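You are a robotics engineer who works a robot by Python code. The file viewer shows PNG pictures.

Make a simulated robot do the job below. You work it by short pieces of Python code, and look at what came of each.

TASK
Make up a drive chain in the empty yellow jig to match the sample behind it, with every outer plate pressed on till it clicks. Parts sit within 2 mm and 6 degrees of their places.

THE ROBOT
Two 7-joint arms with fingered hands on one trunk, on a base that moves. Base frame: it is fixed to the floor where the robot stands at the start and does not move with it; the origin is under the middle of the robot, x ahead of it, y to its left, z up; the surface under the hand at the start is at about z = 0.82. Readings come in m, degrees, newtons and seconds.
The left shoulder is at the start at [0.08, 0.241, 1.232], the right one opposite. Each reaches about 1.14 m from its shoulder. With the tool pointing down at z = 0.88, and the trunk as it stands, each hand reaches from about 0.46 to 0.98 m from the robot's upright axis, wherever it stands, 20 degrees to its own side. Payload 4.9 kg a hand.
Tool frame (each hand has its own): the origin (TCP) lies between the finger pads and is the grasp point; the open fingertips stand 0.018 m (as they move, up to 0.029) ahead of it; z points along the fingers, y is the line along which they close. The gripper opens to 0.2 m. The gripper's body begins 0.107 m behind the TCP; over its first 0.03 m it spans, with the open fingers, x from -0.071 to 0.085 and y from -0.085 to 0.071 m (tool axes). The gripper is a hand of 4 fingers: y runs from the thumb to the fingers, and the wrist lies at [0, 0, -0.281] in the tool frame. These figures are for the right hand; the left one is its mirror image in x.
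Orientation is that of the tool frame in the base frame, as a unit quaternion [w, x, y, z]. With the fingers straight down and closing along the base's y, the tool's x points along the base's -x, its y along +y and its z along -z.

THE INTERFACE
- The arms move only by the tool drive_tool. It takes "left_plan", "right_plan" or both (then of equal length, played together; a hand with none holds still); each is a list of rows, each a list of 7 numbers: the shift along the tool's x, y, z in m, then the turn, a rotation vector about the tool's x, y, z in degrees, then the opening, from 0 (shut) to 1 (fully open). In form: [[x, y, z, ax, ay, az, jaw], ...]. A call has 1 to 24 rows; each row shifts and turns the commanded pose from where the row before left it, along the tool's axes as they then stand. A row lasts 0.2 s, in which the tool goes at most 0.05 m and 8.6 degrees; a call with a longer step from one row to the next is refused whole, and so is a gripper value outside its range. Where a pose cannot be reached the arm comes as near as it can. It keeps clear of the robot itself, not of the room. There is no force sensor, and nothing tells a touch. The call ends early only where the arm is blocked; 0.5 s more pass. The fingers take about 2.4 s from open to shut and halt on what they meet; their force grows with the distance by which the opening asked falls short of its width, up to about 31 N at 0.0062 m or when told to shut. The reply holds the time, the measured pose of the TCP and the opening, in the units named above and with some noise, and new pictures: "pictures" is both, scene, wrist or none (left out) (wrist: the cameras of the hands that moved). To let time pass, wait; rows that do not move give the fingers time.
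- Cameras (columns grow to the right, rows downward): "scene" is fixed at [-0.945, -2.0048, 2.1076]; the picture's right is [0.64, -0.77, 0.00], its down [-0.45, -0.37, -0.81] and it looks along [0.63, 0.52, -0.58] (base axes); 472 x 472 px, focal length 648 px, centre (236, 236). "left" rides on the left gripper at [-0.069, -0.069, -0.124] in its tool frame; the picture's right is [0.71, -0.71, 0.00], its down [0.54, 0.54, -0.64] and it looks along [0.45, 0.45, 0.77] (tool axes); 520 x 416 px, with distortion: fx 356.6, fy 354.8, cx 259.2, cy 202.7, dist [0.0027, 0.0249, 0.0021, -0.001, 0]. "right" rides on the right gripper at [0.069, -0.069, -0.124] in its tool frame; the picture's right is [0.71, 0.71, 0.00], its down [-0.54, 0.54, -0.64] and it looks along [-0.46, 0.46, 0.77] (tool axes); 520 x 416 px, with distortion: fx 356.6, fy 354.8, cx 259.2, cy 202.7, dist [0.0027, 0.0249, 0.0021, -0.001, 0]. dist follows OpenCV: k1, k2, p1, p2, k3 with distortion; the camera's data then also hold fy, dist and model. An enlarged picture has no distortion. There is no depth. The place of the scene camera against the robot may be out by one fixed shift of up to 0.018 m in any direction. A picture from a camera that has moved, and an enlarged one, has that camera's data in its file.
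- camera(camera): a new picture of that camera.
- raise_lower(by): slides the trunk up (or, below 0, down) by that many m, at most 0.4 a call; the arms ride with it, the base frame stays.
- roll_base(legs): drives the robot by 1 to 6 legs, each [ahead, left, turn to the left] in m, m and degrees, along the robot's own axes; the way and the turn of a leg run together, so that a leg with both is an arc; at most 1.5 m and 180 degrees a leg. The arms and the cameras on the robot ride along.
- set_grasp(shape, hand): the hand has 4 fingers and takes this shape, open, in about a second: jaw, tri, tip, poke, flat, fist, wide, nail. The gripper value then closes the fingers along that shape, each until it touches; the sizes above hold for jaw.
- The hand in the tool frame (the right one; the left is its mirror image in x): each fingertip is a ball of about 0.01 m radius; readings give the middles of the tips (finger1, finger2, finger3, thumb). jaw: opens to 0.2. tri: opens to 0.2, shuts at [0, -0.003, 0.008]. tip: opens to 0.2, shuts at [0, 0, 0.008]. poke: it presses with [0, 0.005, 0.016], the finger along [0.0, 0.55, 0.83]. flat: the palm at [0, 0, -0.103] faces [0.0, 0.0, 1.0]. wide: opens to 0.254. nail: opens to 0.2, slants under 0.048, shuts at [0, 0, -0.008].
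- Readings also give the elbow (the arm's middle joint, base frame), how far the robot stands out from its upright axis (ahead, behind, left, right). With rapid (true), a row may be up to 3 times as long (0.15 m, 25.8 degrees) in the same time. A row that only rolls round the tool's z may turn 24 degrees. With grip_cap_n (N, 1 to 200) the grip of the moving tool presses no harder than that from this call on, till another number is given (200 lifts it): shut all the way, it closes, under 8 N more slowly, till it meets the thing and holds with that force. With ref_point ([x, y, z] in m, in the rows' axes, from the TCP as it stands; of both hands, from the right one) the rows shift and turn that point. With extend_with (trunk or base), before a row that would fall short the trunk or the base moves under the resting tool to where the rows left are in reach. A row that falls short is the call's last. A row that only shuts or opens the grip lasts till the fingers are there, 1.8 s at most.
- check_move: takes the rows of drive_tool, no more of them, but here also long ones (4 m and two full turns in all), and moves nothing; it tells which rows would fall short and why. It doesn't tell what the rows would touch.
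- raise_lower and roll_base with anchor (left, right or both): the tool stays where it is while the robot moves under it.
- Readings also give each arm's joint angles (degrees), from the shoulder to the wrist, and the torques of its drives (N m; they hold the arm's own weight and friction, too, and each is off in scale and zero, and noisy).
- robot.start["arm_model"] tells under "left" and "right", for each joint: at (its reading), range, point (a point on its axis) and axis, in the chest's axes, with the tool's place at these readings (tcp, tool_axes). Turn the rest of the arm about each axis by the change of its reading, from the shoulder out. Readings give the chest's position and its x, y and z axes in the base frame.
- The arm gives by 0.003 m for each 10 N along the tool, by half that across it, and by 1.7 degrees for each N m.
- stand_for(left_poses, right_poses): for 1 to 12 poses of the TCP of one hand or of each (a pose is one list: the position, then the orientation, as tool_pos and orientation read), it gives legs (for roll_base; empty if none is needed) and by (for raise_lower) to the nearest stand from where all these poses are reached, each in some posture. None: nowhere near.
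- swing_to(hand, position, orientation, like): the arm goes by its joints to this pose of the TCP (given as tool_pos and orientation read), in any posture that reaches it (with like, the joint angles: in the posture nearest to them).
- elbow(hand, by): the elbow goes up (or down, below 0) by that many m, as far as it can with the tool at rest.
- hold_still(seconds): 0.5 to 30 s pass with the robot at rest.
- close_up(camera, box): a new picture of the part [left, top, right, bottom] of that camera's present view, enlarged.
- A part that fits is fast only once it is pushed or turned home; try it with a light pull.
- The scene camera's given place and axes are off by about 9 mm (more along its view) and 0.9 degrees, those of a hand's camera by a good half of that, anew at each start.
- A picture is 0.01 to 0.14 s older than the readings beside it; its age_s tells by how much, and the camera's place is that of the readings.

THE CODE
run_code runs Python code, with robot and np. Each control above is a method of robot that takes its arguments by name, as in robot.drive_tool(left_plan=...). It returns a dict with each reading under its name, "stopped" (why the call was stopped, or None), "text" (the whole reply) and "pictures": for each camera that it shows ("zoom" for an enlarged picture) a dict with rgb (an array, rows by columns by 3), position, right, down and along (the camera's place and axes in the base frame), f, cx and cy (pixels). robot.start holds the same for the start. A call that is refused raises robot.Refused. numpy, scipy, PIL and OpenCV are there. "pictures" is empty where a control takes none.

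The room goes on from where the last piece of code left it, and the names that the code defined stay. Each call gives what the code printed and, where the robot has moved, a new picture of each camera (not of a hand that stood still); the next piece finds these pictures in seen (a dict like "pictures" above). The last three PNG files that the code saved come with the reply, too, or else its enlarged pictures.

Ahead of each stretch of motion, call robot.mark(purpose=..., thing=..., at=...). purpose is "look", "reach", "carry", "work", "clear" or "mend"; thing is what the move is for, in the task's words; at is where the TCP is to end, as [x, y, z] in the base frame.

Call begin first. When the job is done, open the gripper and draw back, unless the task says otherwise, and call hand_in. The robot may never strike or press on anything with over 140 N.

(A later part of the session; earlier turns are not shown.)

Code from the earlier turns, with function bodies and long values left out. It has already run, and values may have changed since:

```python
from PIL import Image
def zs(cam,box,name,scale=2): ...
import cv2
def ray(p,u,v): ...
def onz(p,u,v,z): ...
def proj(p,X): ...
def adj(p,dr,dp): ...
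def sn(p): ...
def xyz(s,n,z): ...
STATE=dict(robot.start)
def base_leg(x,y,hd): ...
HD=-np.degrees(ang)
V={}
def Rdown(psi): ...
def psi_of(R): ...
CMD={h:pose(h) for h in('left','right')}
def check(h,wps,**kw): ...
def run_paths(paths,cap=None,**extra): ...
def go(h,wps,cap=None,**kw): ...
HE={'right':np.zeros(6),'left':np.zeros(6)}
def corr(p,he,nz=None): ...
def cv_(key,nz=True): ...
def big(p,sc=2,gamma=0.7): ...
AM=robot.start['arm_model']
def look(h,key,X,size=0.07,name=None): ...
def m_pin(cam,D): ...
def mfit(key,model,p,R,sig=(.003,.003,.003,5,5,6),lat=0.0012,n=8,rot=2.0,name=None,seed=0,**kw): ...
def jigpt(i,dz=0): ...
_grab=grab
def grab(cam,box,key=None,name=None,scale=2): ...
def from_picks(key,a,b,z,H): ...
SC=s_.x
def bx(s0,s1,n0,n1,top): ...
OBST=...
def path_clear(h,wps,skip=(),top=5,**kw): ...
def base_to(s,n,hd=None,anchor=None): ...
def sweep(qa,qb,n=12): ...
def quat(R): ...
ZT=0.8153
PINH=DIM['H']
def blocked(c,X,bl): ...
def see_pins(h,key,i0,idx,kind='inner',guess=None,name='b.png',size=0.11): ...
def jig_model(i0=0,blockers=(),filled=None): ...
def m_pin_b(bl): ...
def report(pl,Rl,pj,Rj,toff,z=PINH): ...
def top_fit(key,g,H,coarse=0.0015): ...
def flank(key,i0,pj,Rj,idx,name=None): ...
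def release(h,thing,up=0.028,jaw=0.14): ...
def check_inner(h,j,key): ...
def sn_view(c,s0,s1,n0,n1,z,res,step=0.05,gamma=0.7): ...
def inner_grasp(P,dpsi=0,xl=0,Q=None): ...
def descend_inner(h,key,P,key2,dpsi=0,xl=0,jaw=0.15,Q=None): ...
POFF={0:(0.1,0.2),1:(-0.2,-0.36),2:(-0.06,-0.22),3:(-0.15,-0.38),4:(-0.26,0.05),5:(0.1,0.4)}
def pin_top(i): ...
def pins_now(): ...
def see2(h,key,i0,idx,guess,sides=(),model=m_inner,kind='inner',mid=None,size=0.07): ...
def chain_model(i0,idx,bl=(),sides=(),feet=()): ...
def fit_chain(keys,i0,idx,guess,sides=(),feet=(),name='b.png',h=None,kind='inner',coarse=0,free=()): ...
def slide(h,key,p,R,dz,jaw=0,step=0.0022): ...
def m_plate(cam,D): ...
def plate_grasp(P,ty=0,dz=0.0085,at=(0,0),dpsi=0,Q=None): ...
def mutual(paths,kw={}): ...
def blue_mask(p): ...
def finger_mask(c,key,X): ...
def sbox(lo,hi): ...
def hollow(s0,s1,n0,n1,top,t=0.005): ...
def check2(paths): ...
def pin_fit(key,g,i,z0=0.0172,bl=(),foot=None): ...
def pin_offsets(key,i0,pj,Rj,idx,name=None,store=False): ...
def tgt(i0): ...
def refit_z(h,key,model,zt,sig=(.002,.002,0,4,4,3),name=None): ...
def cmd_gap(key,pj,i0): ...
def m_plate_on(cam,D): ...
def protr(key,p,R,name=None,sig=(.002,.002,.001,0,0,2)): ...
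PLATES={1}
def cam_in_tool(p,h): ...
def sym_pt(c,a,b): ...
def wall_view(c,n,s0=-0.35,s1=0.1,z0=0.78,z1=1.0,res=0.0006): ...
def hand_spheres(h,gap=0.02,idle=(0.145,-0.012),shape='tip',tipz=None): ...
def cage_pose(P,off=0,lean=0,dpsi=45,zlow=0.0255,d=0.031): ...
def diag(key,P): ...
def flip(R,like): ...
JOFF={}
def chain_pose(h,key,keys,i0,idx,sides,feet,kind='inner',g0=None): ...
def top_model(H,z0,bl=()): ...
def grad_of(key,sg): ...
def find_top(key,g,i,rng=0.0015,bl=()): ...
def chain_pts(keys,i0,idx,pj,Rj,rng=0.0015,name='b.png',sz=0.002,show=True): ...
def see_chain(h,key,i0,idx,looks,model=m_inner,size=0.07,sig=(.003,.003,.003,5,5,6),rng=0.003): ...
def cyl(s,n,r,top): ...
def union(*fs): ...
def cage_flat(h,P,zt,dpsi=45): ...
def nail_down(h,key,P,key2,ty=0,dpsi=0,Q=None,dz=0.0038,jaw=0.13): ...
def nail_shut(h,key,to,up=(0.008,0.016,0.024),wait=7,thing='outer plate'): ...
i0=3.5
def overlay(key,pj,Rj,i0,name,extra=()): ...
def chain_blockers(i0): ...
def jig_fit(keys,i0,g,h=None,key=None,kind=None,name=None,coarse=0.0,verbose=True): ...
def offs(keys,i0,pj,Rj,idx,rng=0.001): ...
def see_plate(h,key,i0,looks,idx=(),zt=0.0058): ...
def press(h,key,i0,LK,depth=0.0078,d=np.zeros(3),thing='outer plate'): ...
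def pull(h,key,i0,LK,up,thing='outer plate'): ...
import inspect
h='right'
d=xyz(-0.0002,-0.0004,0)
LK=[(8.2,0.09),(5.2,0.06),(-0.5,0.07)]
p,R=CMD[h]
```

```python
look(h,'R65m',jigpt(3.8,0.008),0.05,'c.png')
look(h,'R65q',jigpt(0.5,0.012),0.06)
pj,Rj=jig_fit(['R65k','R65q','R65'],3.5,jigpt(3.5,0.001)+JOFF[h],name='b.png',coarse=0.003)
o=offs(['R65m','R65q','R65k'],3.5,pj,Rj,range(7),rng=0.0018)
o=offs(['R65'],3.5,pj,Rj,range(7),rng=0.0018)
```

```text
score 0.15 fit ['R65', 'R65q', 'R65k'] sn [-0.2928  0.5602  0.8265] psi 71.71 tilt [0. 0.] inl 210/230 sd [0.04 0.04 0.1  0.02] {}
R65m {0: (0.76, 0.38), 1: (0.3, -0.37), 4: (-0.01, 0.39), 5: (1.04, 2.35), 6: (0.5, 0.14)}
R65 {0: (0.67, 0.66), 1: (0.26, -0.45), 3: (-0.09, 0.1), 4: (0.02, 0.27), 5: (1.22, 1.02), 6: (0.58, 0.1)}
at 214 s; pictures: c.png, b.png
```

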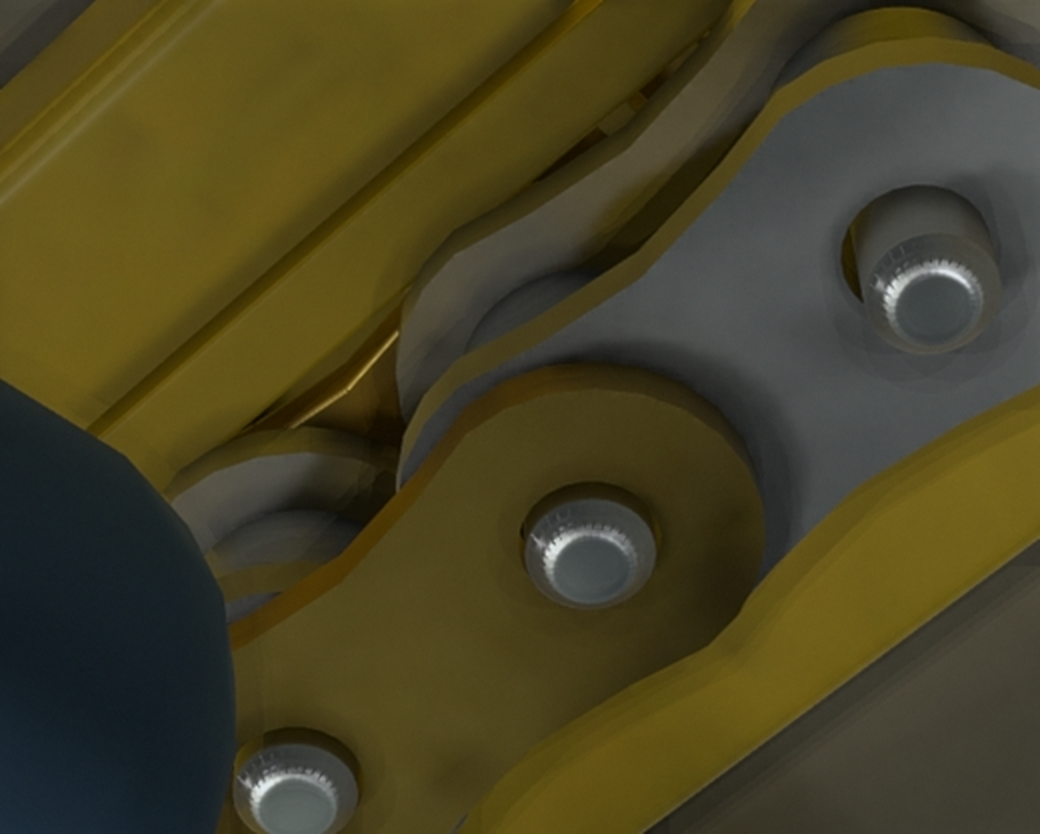

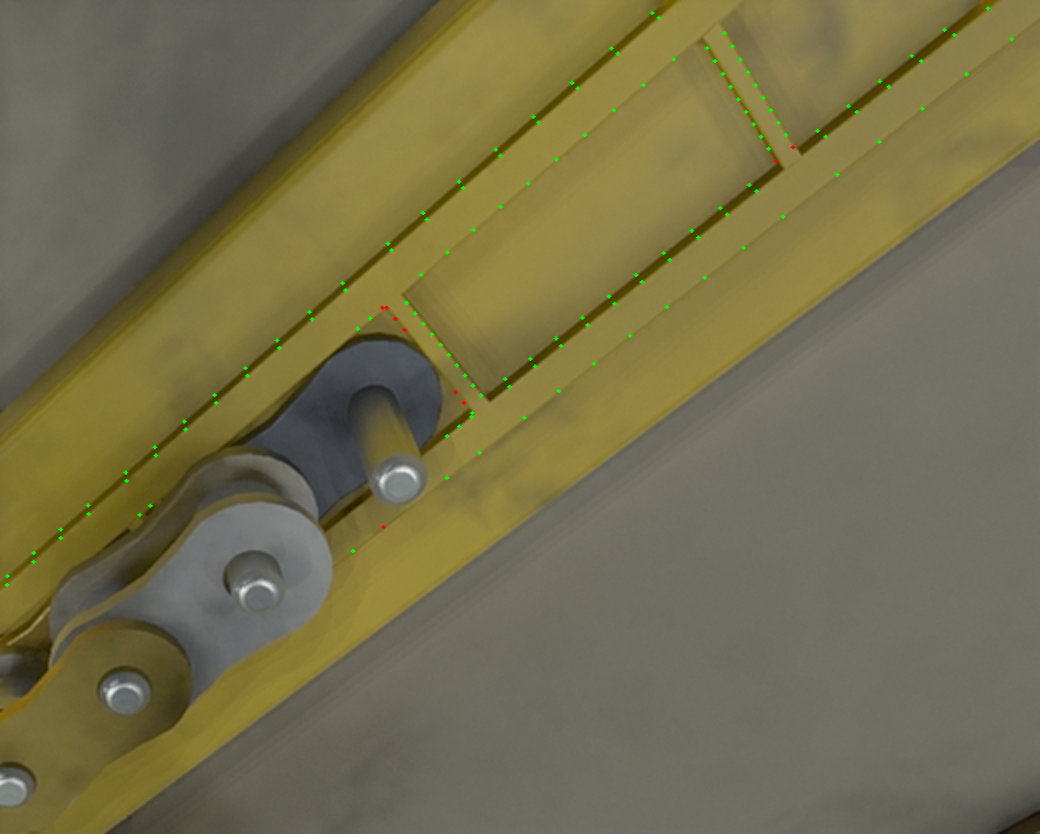

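```python
POFF.update({3:(0.0,-0.1),4:(0.0,0.2),5:(0.3,0.2),6:(0.4,0.15)})
c=robot.camera(camera='left')['pictures']['left'];c['state']=dict(STATE);V['L37_n']=c
Image.fromarray(big(c)).save('a.png')
zs('scene',[0,0,160,160],'b.png')
print(STATE['stands out'],STATE['robot x, y, heading'],STATE['trunk travel left (down, up)'],STATE['chest position'],STATE['left_joint angles'],sn(np.array(STATE['left_elbow'])))
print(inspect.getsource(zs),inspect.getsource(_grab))
```

```text
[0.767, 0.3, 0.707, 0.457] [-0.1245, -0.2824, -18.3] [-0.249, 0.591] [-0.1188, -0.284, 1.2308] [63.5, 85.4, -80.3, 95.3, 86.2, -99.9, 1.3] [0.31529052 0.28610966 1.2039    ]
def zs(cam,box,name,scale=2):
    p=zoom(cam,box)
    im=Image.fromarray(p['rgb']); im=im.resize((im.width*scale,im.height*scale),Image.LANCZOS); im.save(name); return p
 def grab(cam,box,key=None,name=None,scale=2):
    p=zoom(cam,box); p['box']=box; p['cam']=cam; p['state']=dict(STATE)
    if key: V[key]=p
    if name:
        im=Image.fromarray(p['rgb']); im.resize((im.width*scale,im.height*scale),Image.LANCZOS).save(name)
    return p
at 214 s; pictures: a.png, b.png
```

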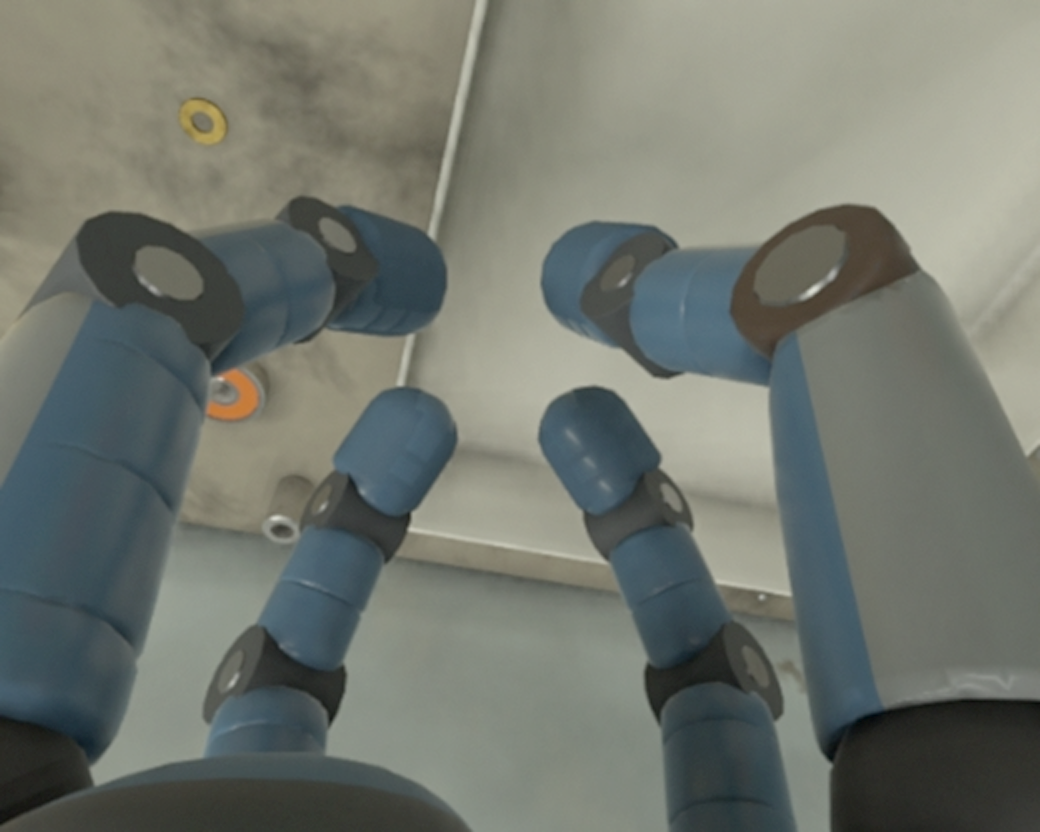

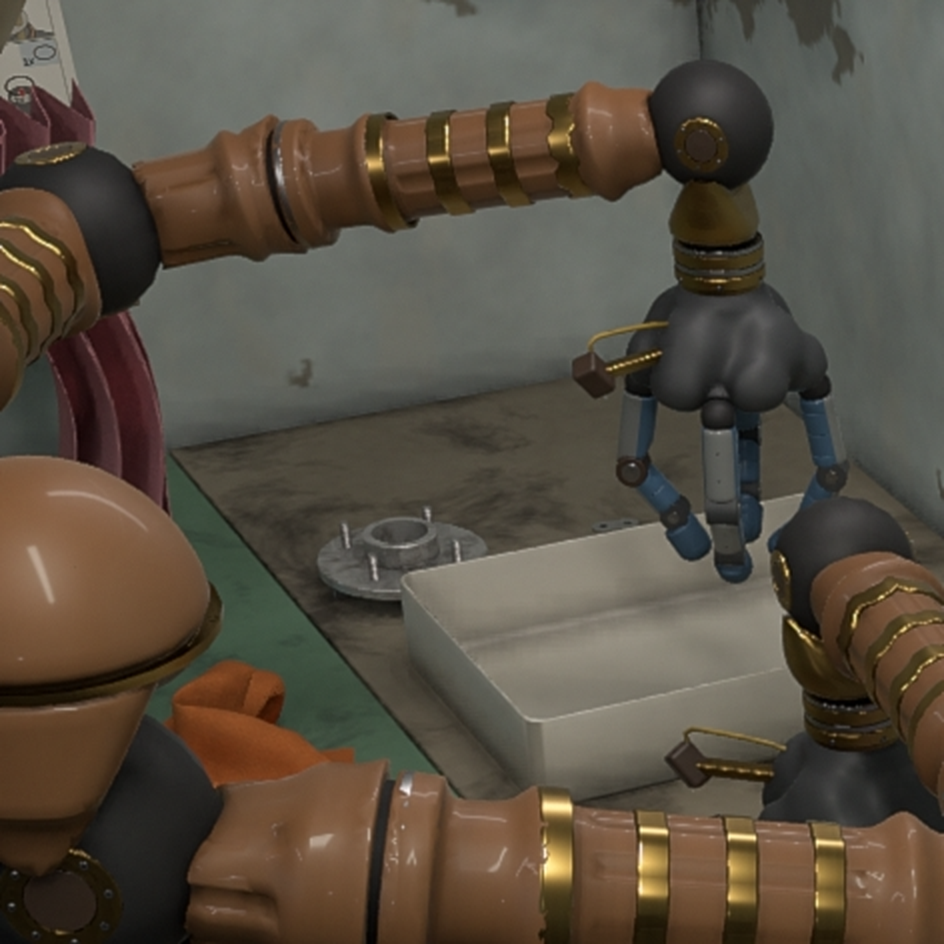

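```python
print([k for k in V if k[0]=='S'])
print([ (k,V[k].get('box')) for k in V if k[0]=='S'])
c0=robot.start['pictures']['scene'];Image.fromarray(cv2.resize(c0['rgb'],None,fx=2,fy=2,interpolation=cv2.INTER_CUBIC)).save('a.png')
zs('scene',[0,100,200,300],'b.png')
print(SC)
for k in OBST: pass
```

```text
['S1', 'S1hand', 'Ssample', 'S_I1', 'S_a', 'S_b', 'S_w']
[('S1', None), ('S1hand', [60, 20, 230, 190]), ('Ssample', [172, 150, 202, 180]), ('S_I1', None), ('S_a', None), ('S_b', None), ('S_w', None)]
[-0.0440749  -0.00460475  0.01155677  0.00137296  0.0100861   0.00136491]
at 214 s; pictures: a.png, b.png
```

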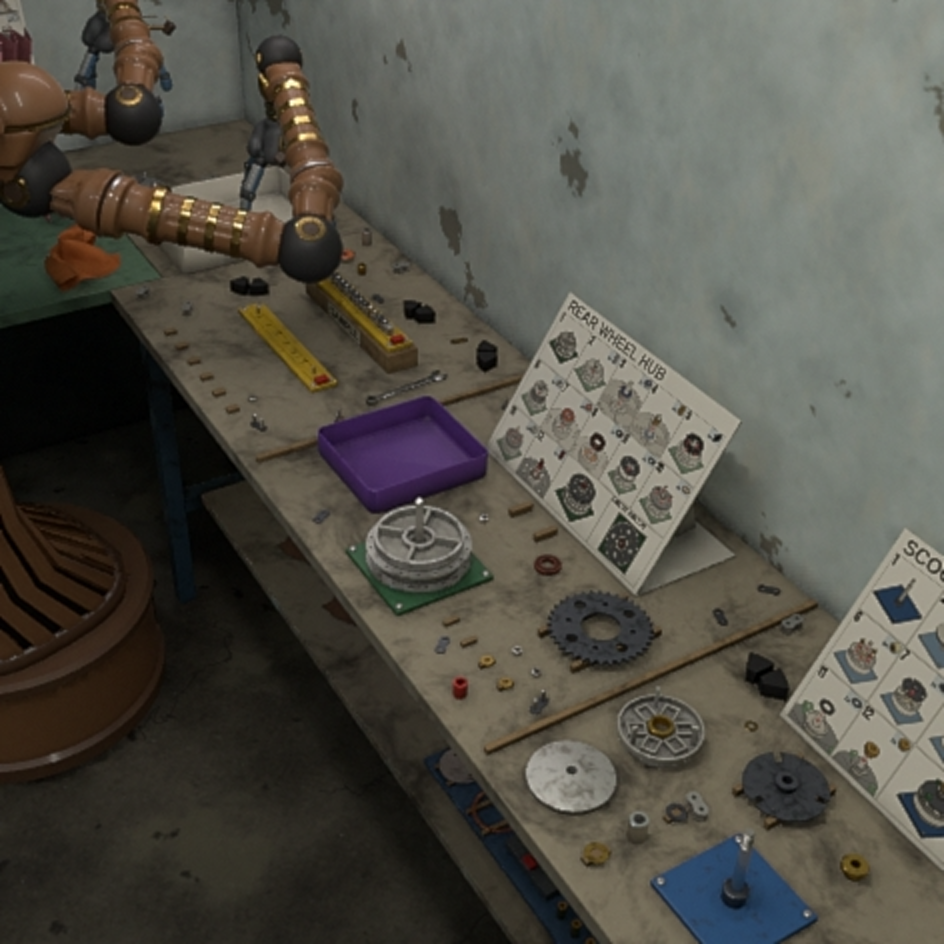

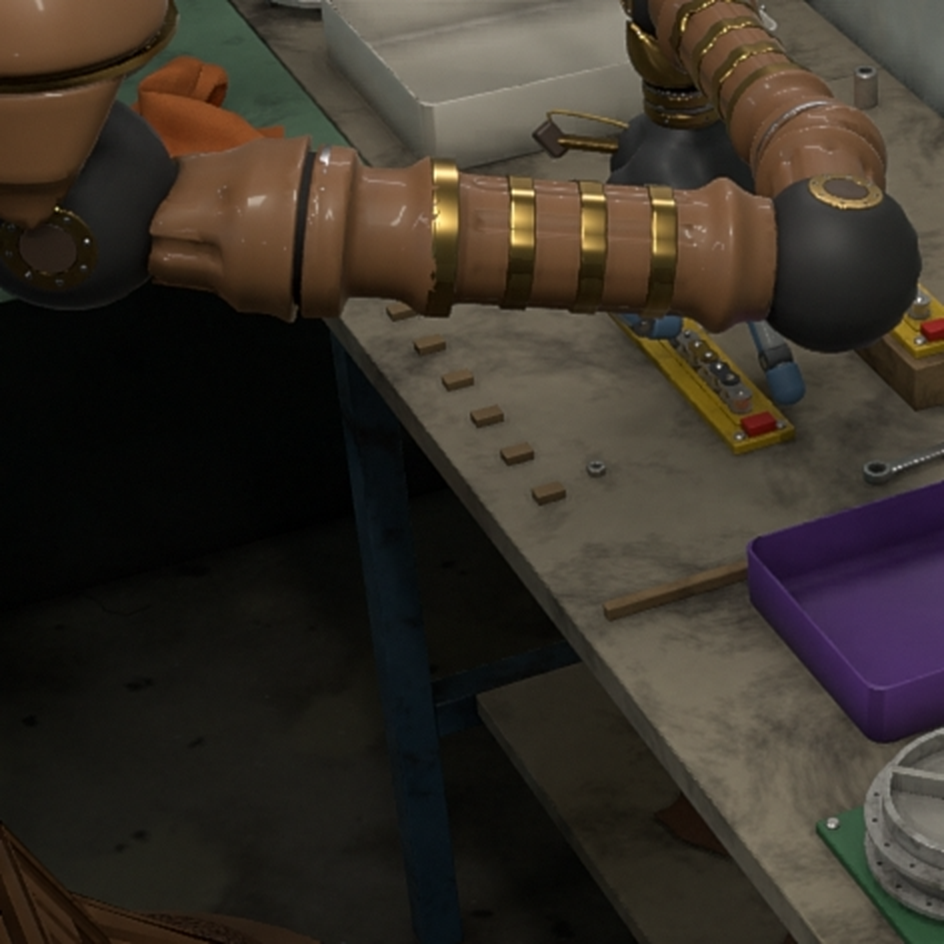

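```python
cs=adj(c0,SC[:3],SC[3:6])
for (u,v,z) in [(2,326,0.80),(110,297,0.80),(160,277,0.80),(2,326,0.815),(2,457,0),(145,430,0),(185,598,0),(160,345,0.78)]:
    print((u,v,z),np.round(sn(onz(cs,u/2,v/2,z)),3))
print(sn(np.zeros(3)),HD)
def pq(p,R): return [float(x) for x in np.r_[p,quat(R)]]
for s,n in [(0.28,0.892),(0.394,0.90),(0.536,0.72)]:
    for psi in (26.7,71.7):
        r=robot.stand_for(left_poses=[pq(xyz(s,n,0.84),Rdown(psi))]);print(s,n,psi,{k:v for k,v in r.items() if k in('legs','by')})
```

```text
(2, 326, 0.8) [0.115 0.122 0.8  ]
(110, 297, 0.8) [0.129 0.341 0.8  ]
(160, 277, 0.8) [0.163 0.458 0.8  ]
(2, 326, 0.815) [0.088 0.118 0.815]
(2, 457, 0) [0.84  0.176 0.   ]
(145, 430, 0) [0.78  0.554 0.   ]
(185, 598, 0) [0.076 0.398 0.   ]
(160, 345, 0.78) [-0.06   0.373  0.78 ]
[0. 0. 0.] -18.316782603123904
0.28 0.892 26.7 {'legs': [[0.15, 0.15, 0.0], [0.0, 0.0, -15.0]], 'by': 0.0}
0.28 0.892 71.7 {'legs': [[0.15, 0.15, 0.0], [0.0, 0.0, -15.0]], 'by': 0.0}
0.394 0.9 26.7 {'legs': [[0.15, 0.15, 0.0], [0.0, 0.0, -30.0]], 'by': -0.1}
0.394 0.9 71.7 {'legs': [[0.15, 0.15, 0.0], [0.0, 0.0, -30.0]], 'by': -0.1}
0.536 0.72 26.7 {'legs': [[0.15, 0.15, 0.0]], 'by': 0.0}
0.536 0.72 71.7 {'legs': [[0.15, 0.15, 0.0]], 'by': 0.0}
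at 214 s; pictures: scene
```

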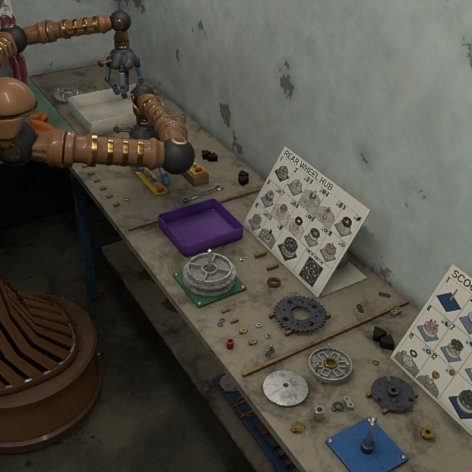

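```python
def cl(f): return [np.round(c.cell_contents,3) if not callable(c.cell_contents) and not isinstance(c.cell_contents,(list,tuple)) else '...' for c in (f.__closure__ or [])]
for k in('cloths','rag','white','wall','spacer','bear','bush','rubber0','rubber1','rubber2'): print(k,cl(OBST[k]))
print(AM['left']['range'])
zs('scene',[0,0,80,160],'a.png')
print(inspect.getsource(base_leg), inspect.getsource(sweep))
for k in V:
    if k.endswith('_n') or k in('L0','L1'): 
        if k[0]=='L': print(k,np.round(sn(V[k]['position']),2),np.round(sn(V[k]['along']),2),end='; ')
```

```text
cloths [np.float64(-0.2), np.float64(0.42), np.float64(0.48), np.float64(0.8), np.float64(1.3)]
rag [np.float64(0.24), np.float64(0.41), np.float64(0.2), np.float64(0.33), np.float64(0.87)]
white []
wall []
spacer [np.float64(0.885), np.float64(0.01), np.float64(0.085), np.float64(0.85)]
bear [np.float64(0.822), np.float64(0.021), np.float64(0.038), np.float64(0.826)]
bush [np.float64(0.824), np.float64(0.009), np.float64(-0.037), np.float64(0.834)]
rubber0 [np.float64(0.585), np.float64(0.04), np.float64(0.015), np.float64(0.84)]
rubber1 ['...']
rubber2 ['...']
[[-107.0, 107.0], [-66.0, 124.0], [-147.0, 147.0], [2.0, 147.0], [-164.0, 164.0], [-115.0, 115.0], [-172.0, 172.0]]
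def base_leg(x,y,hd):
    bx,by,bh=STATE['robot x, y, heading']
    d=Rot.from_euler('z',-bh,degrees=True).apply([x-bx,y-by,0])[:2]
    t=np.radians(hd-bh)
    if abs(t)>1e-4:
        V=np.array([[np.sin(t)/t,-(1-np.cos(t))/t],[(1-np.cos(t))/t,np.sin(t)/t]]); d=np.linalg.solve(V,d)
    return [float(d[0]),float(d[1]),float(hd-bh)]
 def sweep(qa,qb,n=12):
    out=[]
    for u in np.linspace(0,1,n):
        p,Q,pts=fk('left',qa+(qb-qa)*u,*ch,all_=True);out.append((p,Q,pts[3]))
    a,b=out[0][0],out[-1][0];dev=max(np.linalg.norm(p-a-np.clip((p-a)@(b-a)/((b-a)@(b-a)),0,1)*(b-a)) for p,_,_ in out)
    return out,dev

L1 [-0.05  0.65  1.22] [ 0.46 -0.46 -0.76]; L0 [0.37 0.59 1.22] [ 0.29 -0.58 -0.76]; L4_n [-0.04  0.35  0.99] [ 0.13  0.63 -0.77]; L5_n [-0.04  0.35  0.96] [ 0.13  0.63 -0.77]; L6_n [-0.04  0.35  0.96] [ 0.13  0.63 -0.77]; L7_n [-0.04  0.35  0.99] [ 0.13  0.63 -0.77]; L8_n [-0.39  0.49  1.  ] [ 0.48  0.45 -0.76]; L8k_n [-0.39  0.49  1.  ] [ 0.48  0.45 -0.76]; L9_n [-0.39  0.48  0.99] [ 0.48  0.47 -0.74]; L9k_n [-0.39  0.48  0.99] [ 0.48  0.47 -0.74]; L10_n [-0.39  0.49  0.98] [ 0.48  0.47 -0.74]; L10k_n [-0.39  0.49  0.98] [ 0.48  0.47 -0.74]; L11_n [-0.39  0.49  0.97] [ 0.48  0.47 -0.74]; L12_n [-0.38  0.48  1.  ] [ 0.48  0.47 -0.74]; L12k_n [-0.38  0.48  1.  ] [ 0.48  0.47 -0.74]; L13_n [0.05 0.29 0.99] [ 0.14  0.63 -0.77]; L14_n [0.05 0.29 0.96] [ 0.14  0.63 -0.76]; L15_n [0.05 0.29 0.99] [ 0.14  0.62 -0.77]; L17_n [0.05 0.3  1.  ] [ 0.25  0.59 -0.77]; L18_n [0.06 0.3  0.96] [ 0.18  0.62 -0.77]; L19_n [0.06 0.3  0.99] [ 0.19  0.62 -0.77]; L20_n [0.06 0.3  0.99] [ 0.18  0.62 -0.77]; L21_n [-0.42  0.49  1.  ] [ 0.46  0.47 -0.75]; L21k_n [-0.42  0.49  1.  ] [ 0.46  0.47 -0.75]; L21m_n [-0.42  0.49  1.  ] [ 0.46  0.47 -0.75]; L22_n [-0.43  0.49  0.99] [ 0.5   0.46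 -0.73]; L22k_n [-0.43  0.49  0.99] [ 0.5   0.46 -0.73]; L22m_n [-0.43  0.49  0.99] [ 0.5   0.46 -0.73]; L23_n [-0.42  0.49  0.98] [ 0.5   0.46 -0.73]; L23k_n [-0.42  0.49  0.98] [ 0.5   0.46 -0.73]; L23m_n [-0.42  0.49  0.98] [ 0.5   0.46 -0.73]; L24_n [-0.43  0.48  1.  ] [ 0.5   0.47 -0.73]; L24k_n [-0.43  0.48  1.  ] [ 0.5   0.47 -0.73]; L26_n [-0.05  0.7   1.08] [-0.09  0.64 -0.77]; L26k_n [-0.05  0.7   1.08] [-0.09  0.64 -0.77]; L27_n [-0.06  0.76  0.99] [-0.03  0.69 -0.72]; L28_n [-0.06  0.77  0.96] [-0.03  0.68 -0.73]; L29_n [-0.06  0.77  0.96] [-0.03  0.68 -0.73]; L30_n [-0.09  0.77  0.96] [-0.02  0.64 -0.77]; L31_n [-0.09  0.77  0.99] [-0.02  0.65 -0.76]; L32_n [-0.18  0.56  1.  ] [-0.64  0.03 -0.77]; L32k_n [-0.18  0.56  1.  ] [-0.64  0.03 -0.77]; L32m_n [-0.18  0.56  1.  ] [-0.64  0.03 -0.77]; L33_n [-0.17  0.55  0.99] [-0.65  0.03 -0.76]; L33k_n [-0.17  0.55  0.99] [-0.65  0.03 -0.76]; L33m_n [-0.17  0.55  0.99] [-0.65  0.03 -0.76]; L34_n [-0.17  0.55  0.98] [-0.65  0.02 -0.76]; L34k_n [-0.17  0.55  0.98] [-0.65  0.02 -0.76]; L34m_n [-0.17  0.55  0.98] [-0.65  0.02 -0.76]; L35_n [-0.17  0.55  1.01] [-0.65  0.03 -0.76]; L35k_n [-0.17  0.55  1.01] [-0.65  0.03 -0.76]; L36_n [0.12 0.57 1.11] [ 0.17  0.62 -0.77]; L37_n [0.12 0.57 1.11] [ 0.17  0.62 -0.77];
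at 214 s; pictures: a.png
```

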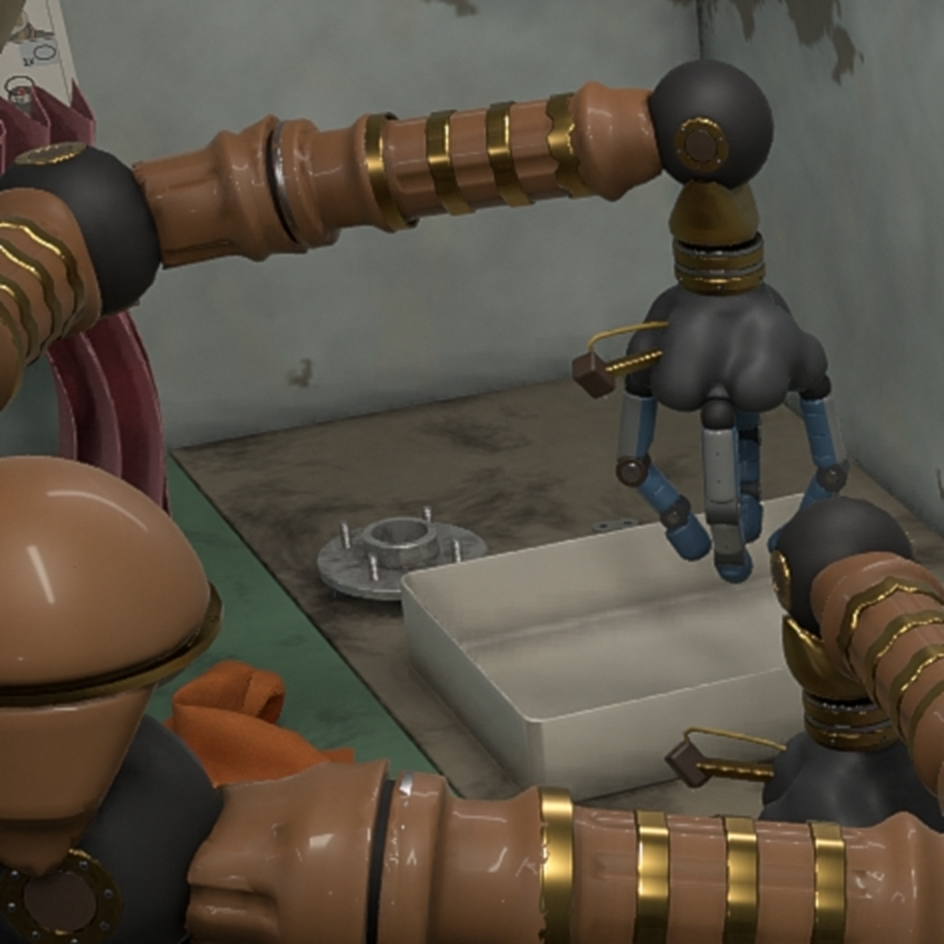

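```python
print(sn(np.array(robot.start['left_elbow'])),sn(np.array(robot.start['left_tool_pos'])))
Image.fromarray(big(V['L0'])).save('a.png')
p=zs('scene',[0,10,80,90],'b.png');V['S_c']=p
print(p['rgb'].shape,p['f'],p['cx'],p['cy'])
```

```text
[0.05491937 0.4032729  1.1978    ] [0.41527567 0.50381779 1.0967    ]
(472, 472, 3) 3825.6 1392.4 1333.4
at 214 s; pictures: a.png, b.png
```

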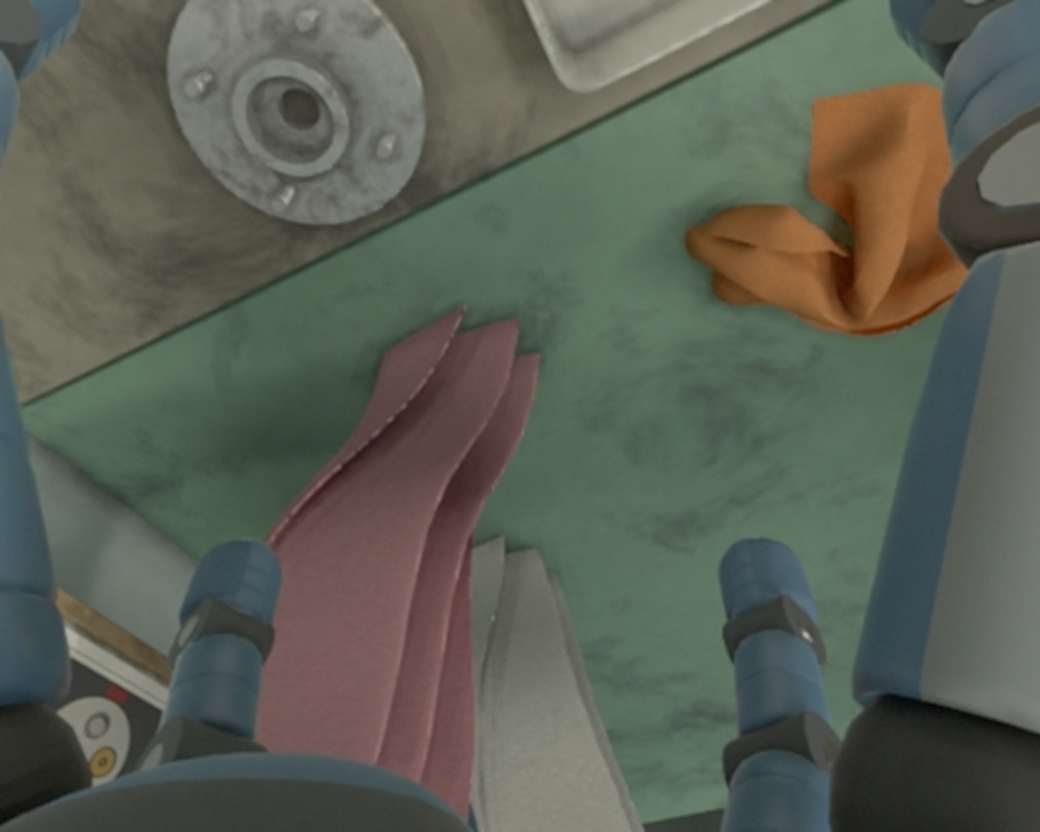

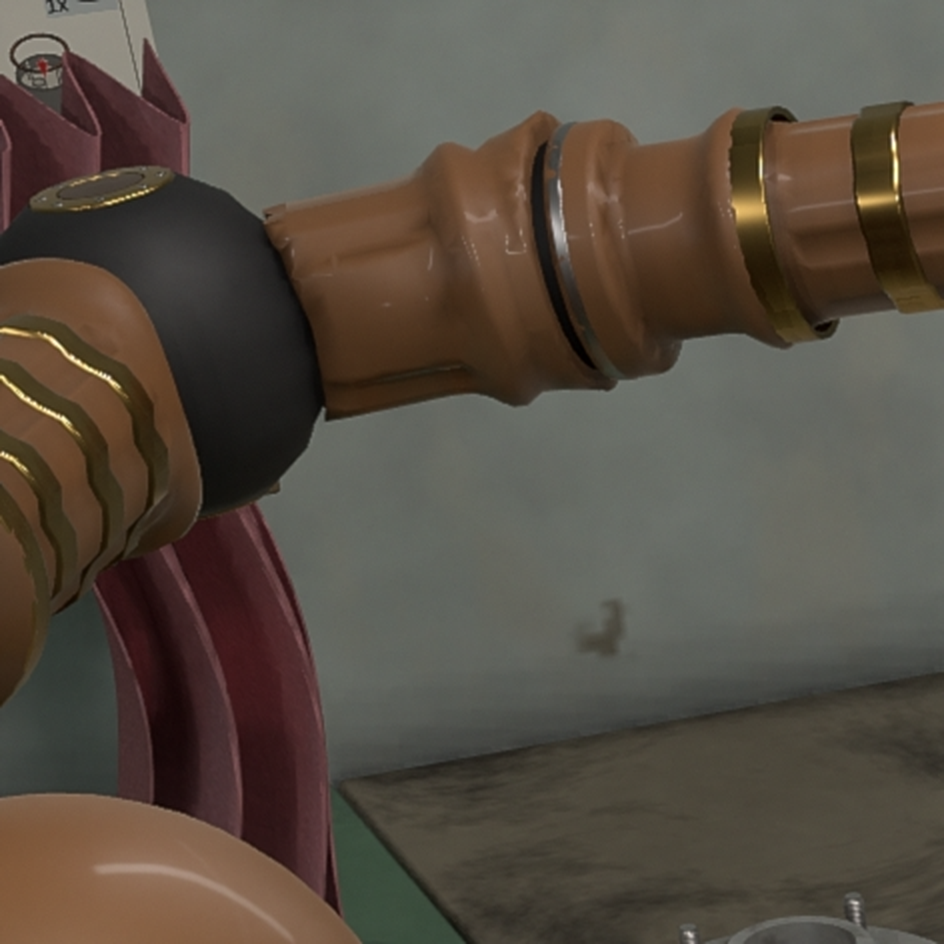

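```python
cL=corr(V['L0'],HE['left']);cS=adj(V['S_c'],SC[:3],SC[3:6])
for uv in [(462,308),(518,322),(540,355),(505,538),(540,552),(20,405)]: print(uv,np.round(sn(onz(cL,uv[0]/2,uv[1]/2,0.81)),3))
im=big(V['L0'])
for col,uv in [((255,0,0),(240,830)),((0,255,0),(225,680)),((0,0,255),(160,545)),((255,255,0),(98,135))]:
    o,d=ray(cS,uv[0]/2,uv[1]/2)
    for s in np.arange(0.4,0.76,0.05):
        t=(s-sn(o)[0])/sn(d)[0];X=o+d*t;q=proj(cL,X)[0]*2
        if ((X-cL['position'])@cL['along'])>0.05 and abs(q).max()<2000: cv2.circle(im,(int(q[0]),int(q[1])),4,col,-1);cv2.putText(im,'%.2f %.2f %.2f'%tuple(sn(X)),(int(q[0])+5,int(q[1])),0,0.4,col)
    print(uv,[np.round(sn(o+d*(s-sn(o)[0])/sn(d)[0]),2) for s in (0.5,0.6)])
Image.fromarray(im).save('a.png')
```

```text
(462, 308) [0.515 0.377 0.81 ]
(518, 322) [0.486 0.35  0.81 ]
(540, 355) [0.485 0.318 0.81 ]
(505, 538) [0.598 0.151 0.81 ]
(540, 552) [0.579 0.12  0.81 ]
(20, 405) [0.846 0.45  0.81 ]
(240, 830) [array([0.5 , 0.33, 0.95]), array([0.6 , 0.36, 0.9 ])]
(225, 680) [array([0.5 , 0.34, 1.  ]), array([0.6 , 0.36, 0.96])]
(160, 545) [array([0.5 , 0.32, 1.06]), array([0.6 , 0.35, 1.02])]
(98, 135) [array([0.5 , 0.33, 1.2 ]), array([0.6 , 0.35, 1.17])]
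at 214 s; pictures: a.png
```

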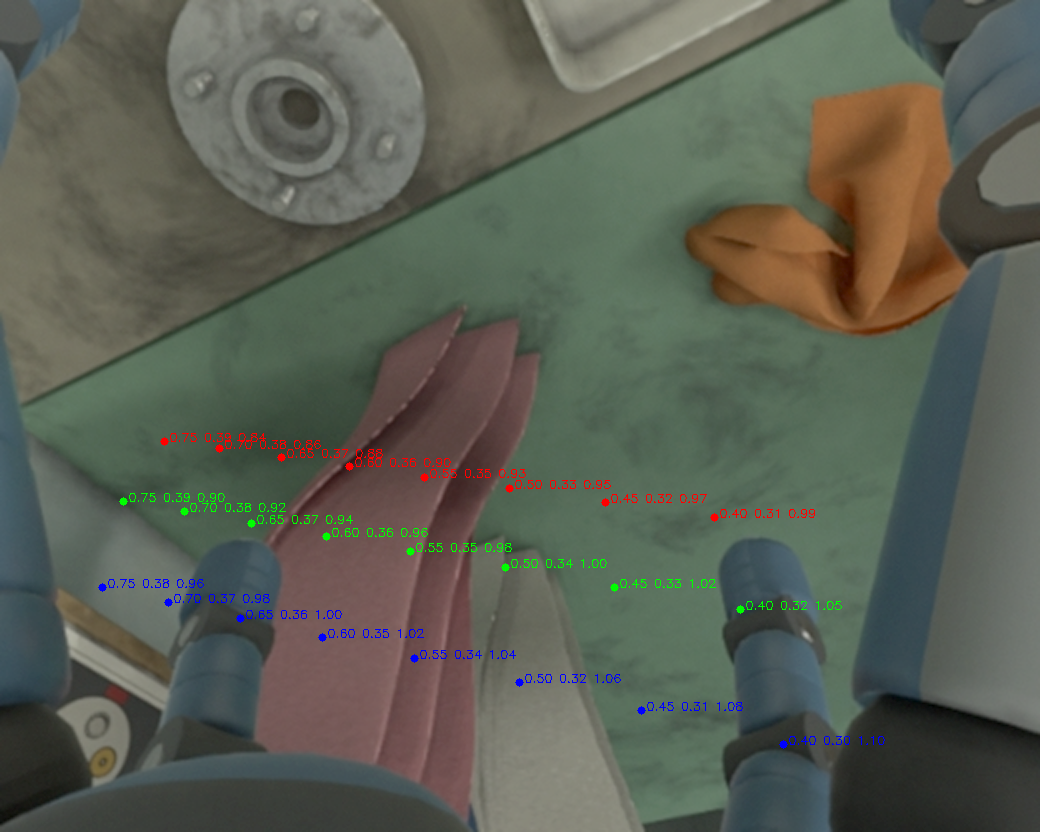

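```python
OBST['cloths']=bx(0.52,0.8,-0.2,0.42,1.25)
h='right';p,R=CMD[h];to=xyz(-0.35,0.55,0.99)
wps=[(p+[0,0,0.05],R,0.15),(to,R,0.15)]
print(path_clear(h,wps,shape='nail'));print(check(h,wps))
robot.mark(purpose='clear',thing='brass outer plate',at=list(to))
go(h,wps)
robot.mark(purpose='reach',thing='pin link behind the white tray',at=list(CMD['left'][0]))
base_to(-0.17,0.03,HD-24,anchor='left')
for h in('left','right'): print(h,np.round(sn(CMD[h][0]),3),psi_of(CMD[h][1]),STATE[h+'_joint angles'],np.round(sn(np.array(STATE[h+'_elbow'])),3))
```

```text
5 rows; jig pins 40 jig 55 sample 70 sample chain 72 wrench 75
every row is in reach
right fingertips at the last pose, as now bent (base frame): [[0.454, -0.364, 1.004], [0.436, -0.511, 0.999], [0.369, -0.644, 1.004], [0.388, -0.497, 0.999]]
right t 215.6 sn [-0.3489  0.548   0.9902] err mm [-1.5  1.7  0.2] deg [ 0.13 -0.17 -0.02] gap 0.0299 j [32.4, 86.9, -82.2, 116.1, 89.4, -98.0, 81.8]
leg [  0.03    0.148 -24.017]
base [-0.174  0.032  0.   ] -42.7 t 219.6
left [0.131 0.665 0.986] 41.30540638382098 [96.5, 81.9, -79.0, 124.6, 89.3, -103.4, 21.5] [0.42  0.382 1.173]
right [-0.454  0.541  0.99 ] 48.49318881034458 [32.4, 87.7, -82.2, 115.7, 90.1, -97.8, 81.6] [-0.779  0.281  1.215]
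at 220 s; pictures: scene, right, left
```

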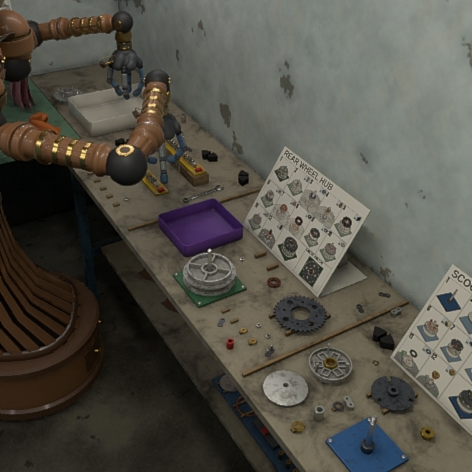

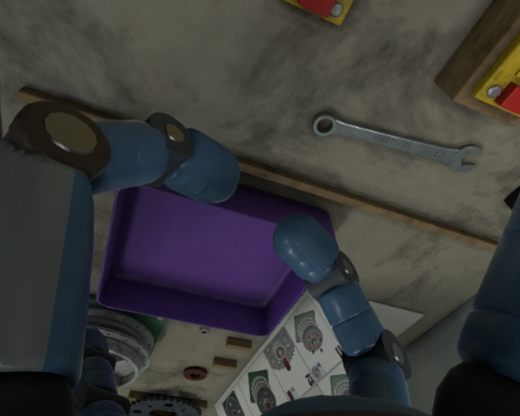

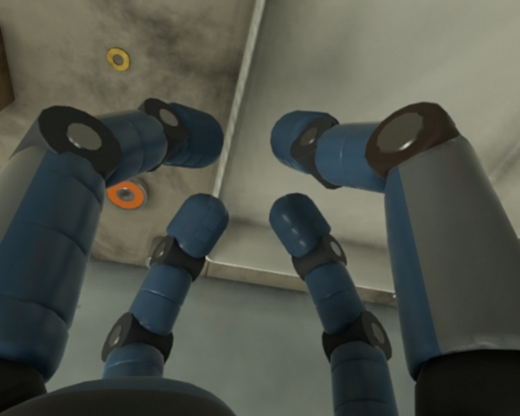

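```python
h='left';to=xyz(0.275,0.865,0.955)
wps=[(to,Rdown(116.7),0.19)]
print(path_clear(h,wps,shape='jaw'));t=check(h,wps);print(t)
assert 'every row is in reach' in t
robot.mark(purpose='reach',thing='pin link behind the white tray',at=list(xyz(0.28,0.892,0.84)))
go(h,wps)
look(h,'L38',xyz(0.28,0.892,0.825),0.12,'a.png')
Image.fromarray(big(V['L38_n'])).save('b.png');print(np.round(sn(np.array(STATE[h+'_elbow'])),3))
```

```text
11 rows; wall 18 white 48 rubber0 144 spacer 153 bear 170
every row is in reach
left fingertips at the last pose, as now bent (base frame): [[0.921, -0.037, 0.948], [0.933, 0.001, 0.948], [0.896, 0.014, 0.948], [0.882, -0.024, 0.948]]
left t 222.2 sn [0.2753 0.8659 0.9545] err mm [ 0.9 -0.  -0.5] deg [ 0.1  -0.06  0.12] gap 0.0383 j [84.7, 85.0, -82.5, 81.1, 83.6, -96.5, 65.4]
[0.378 0.461 1.198]
at 222 s; pictures: scene, left, a.png, b.png
```

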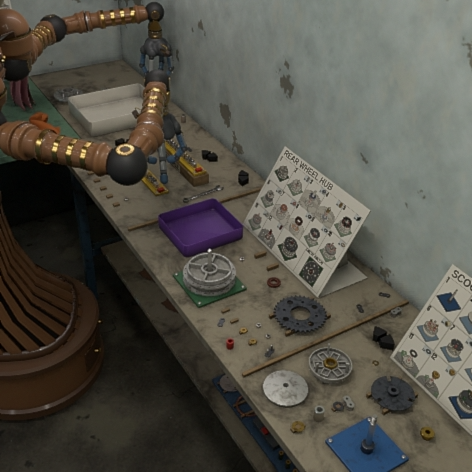

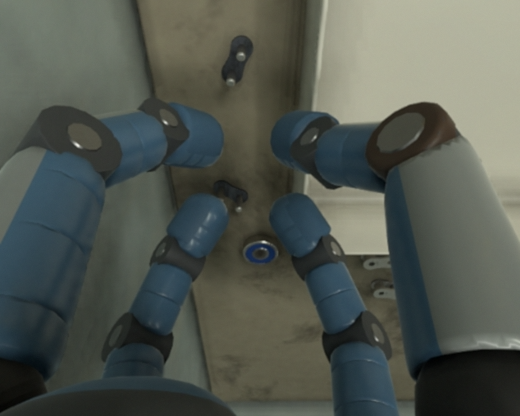

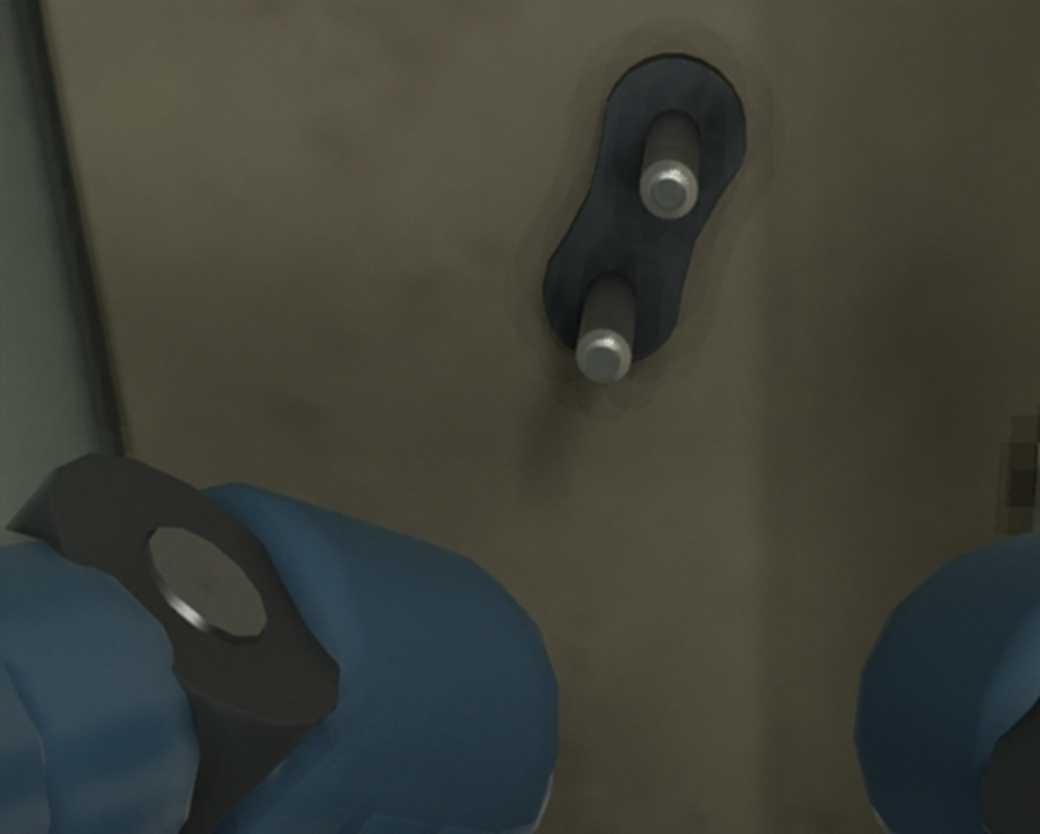

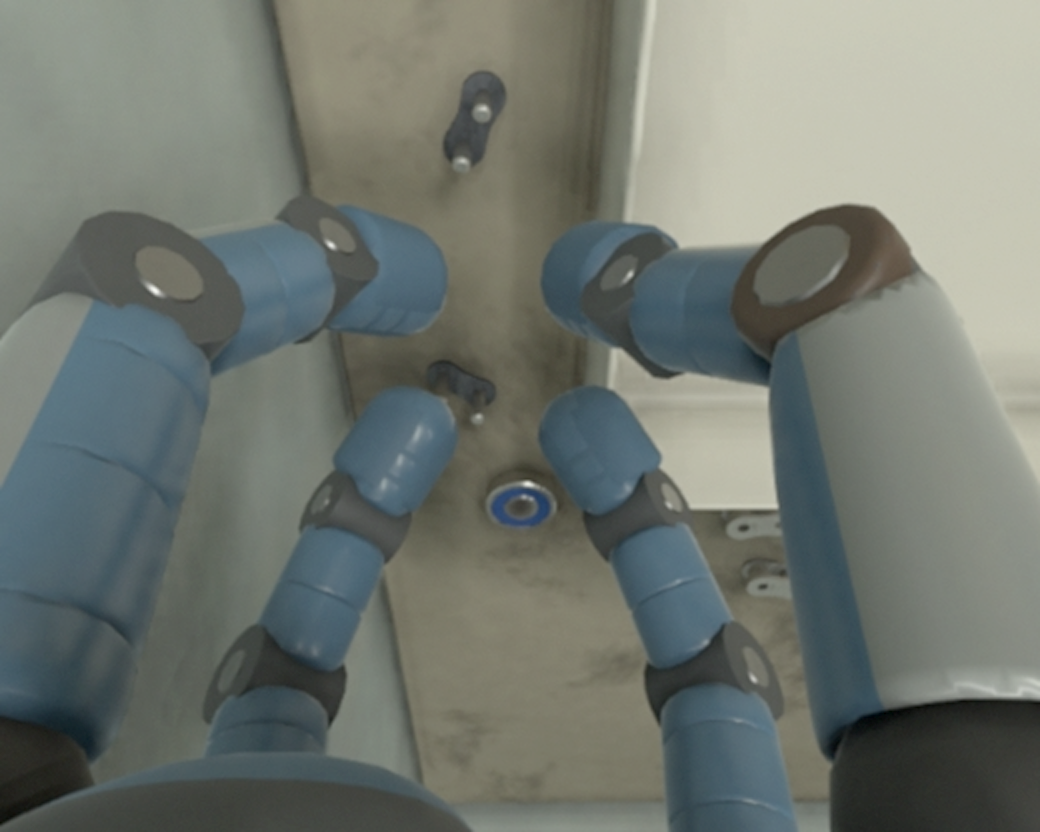

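```python
P5=from_picks('L38',(668,188),(603,357),ZT,PINH)
P5=mfit('L38',m_pin,*P5,sig=(.003,.003,.003,0,0,3),name='a.png')
c=cv_('L38_n');p6g=onz(c,462/2,385/2,ZT)
look(h,'L38k',p6g+[0,0,0.008],0.07,'b.png')
for uv,z in [((643,20),0.884),((630,170),0.884),((612,370),0.884),((655,20),0.884),((612,20),ZT),((596,200),ZT),((275,5),ZT),((310,180),ZT),((352,400),ZT),((390,590),ZT),((424,795),ZT),((520,507),ZT+0.008),((743,528),ZT+0.0144),((762,587),ZT+0.0144),((700,510),0.884),((600,800),ZT)]:
    print(uv,np.round(sn(onz(c,uv[0]/2,uv[1]/2,z)),4))
grab('left',[250,0,380,210],'L38m','c.png')
```

```text
pitch 0.019248090406726547
score 0.78 fit ['L38'] sn [0.2592 0.8777 0.8156] psi 48.45 tilt [0. 0.] inl 155/174 sd [0.08 0.14 0.53 0.16] {}
(643, 20) [0.2131 0.8319 0.884 ]
(630, 170) [0.2508 0.831  0.884 ]
(612, 370) [0.321  0.8297 0.884 ]
(655, 20) [0.2131 0.8289 0.884 ]
(612, 20) [0.2268 0.8308 0.8153]
(596, 200) [0.2896 0.8313 0.8153]
(275, 5) [0.2233 0.9412 0.8153]
(310, 180) [0.2821 0.9407 0.8153]
(352, 400) [0.3908 0.9402 0.8153]
(390, 590) [0.5416 0.9382 0.8153]
(424, 795) [0.8385 0.9399 0.8153]
(520, 507) [0.4577 0.8595 0.8233]
(743, 528) [0.4671 0.7407 0.8297]
(762, 587) [0.5191 0.7189 0.8297]
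(700, 510) [0.3924 0.7874 0.884 ]
(600, 800) [0.851  0.7849 0.8153]
at 222 s; pictures: a.png, b.png, c.png
```

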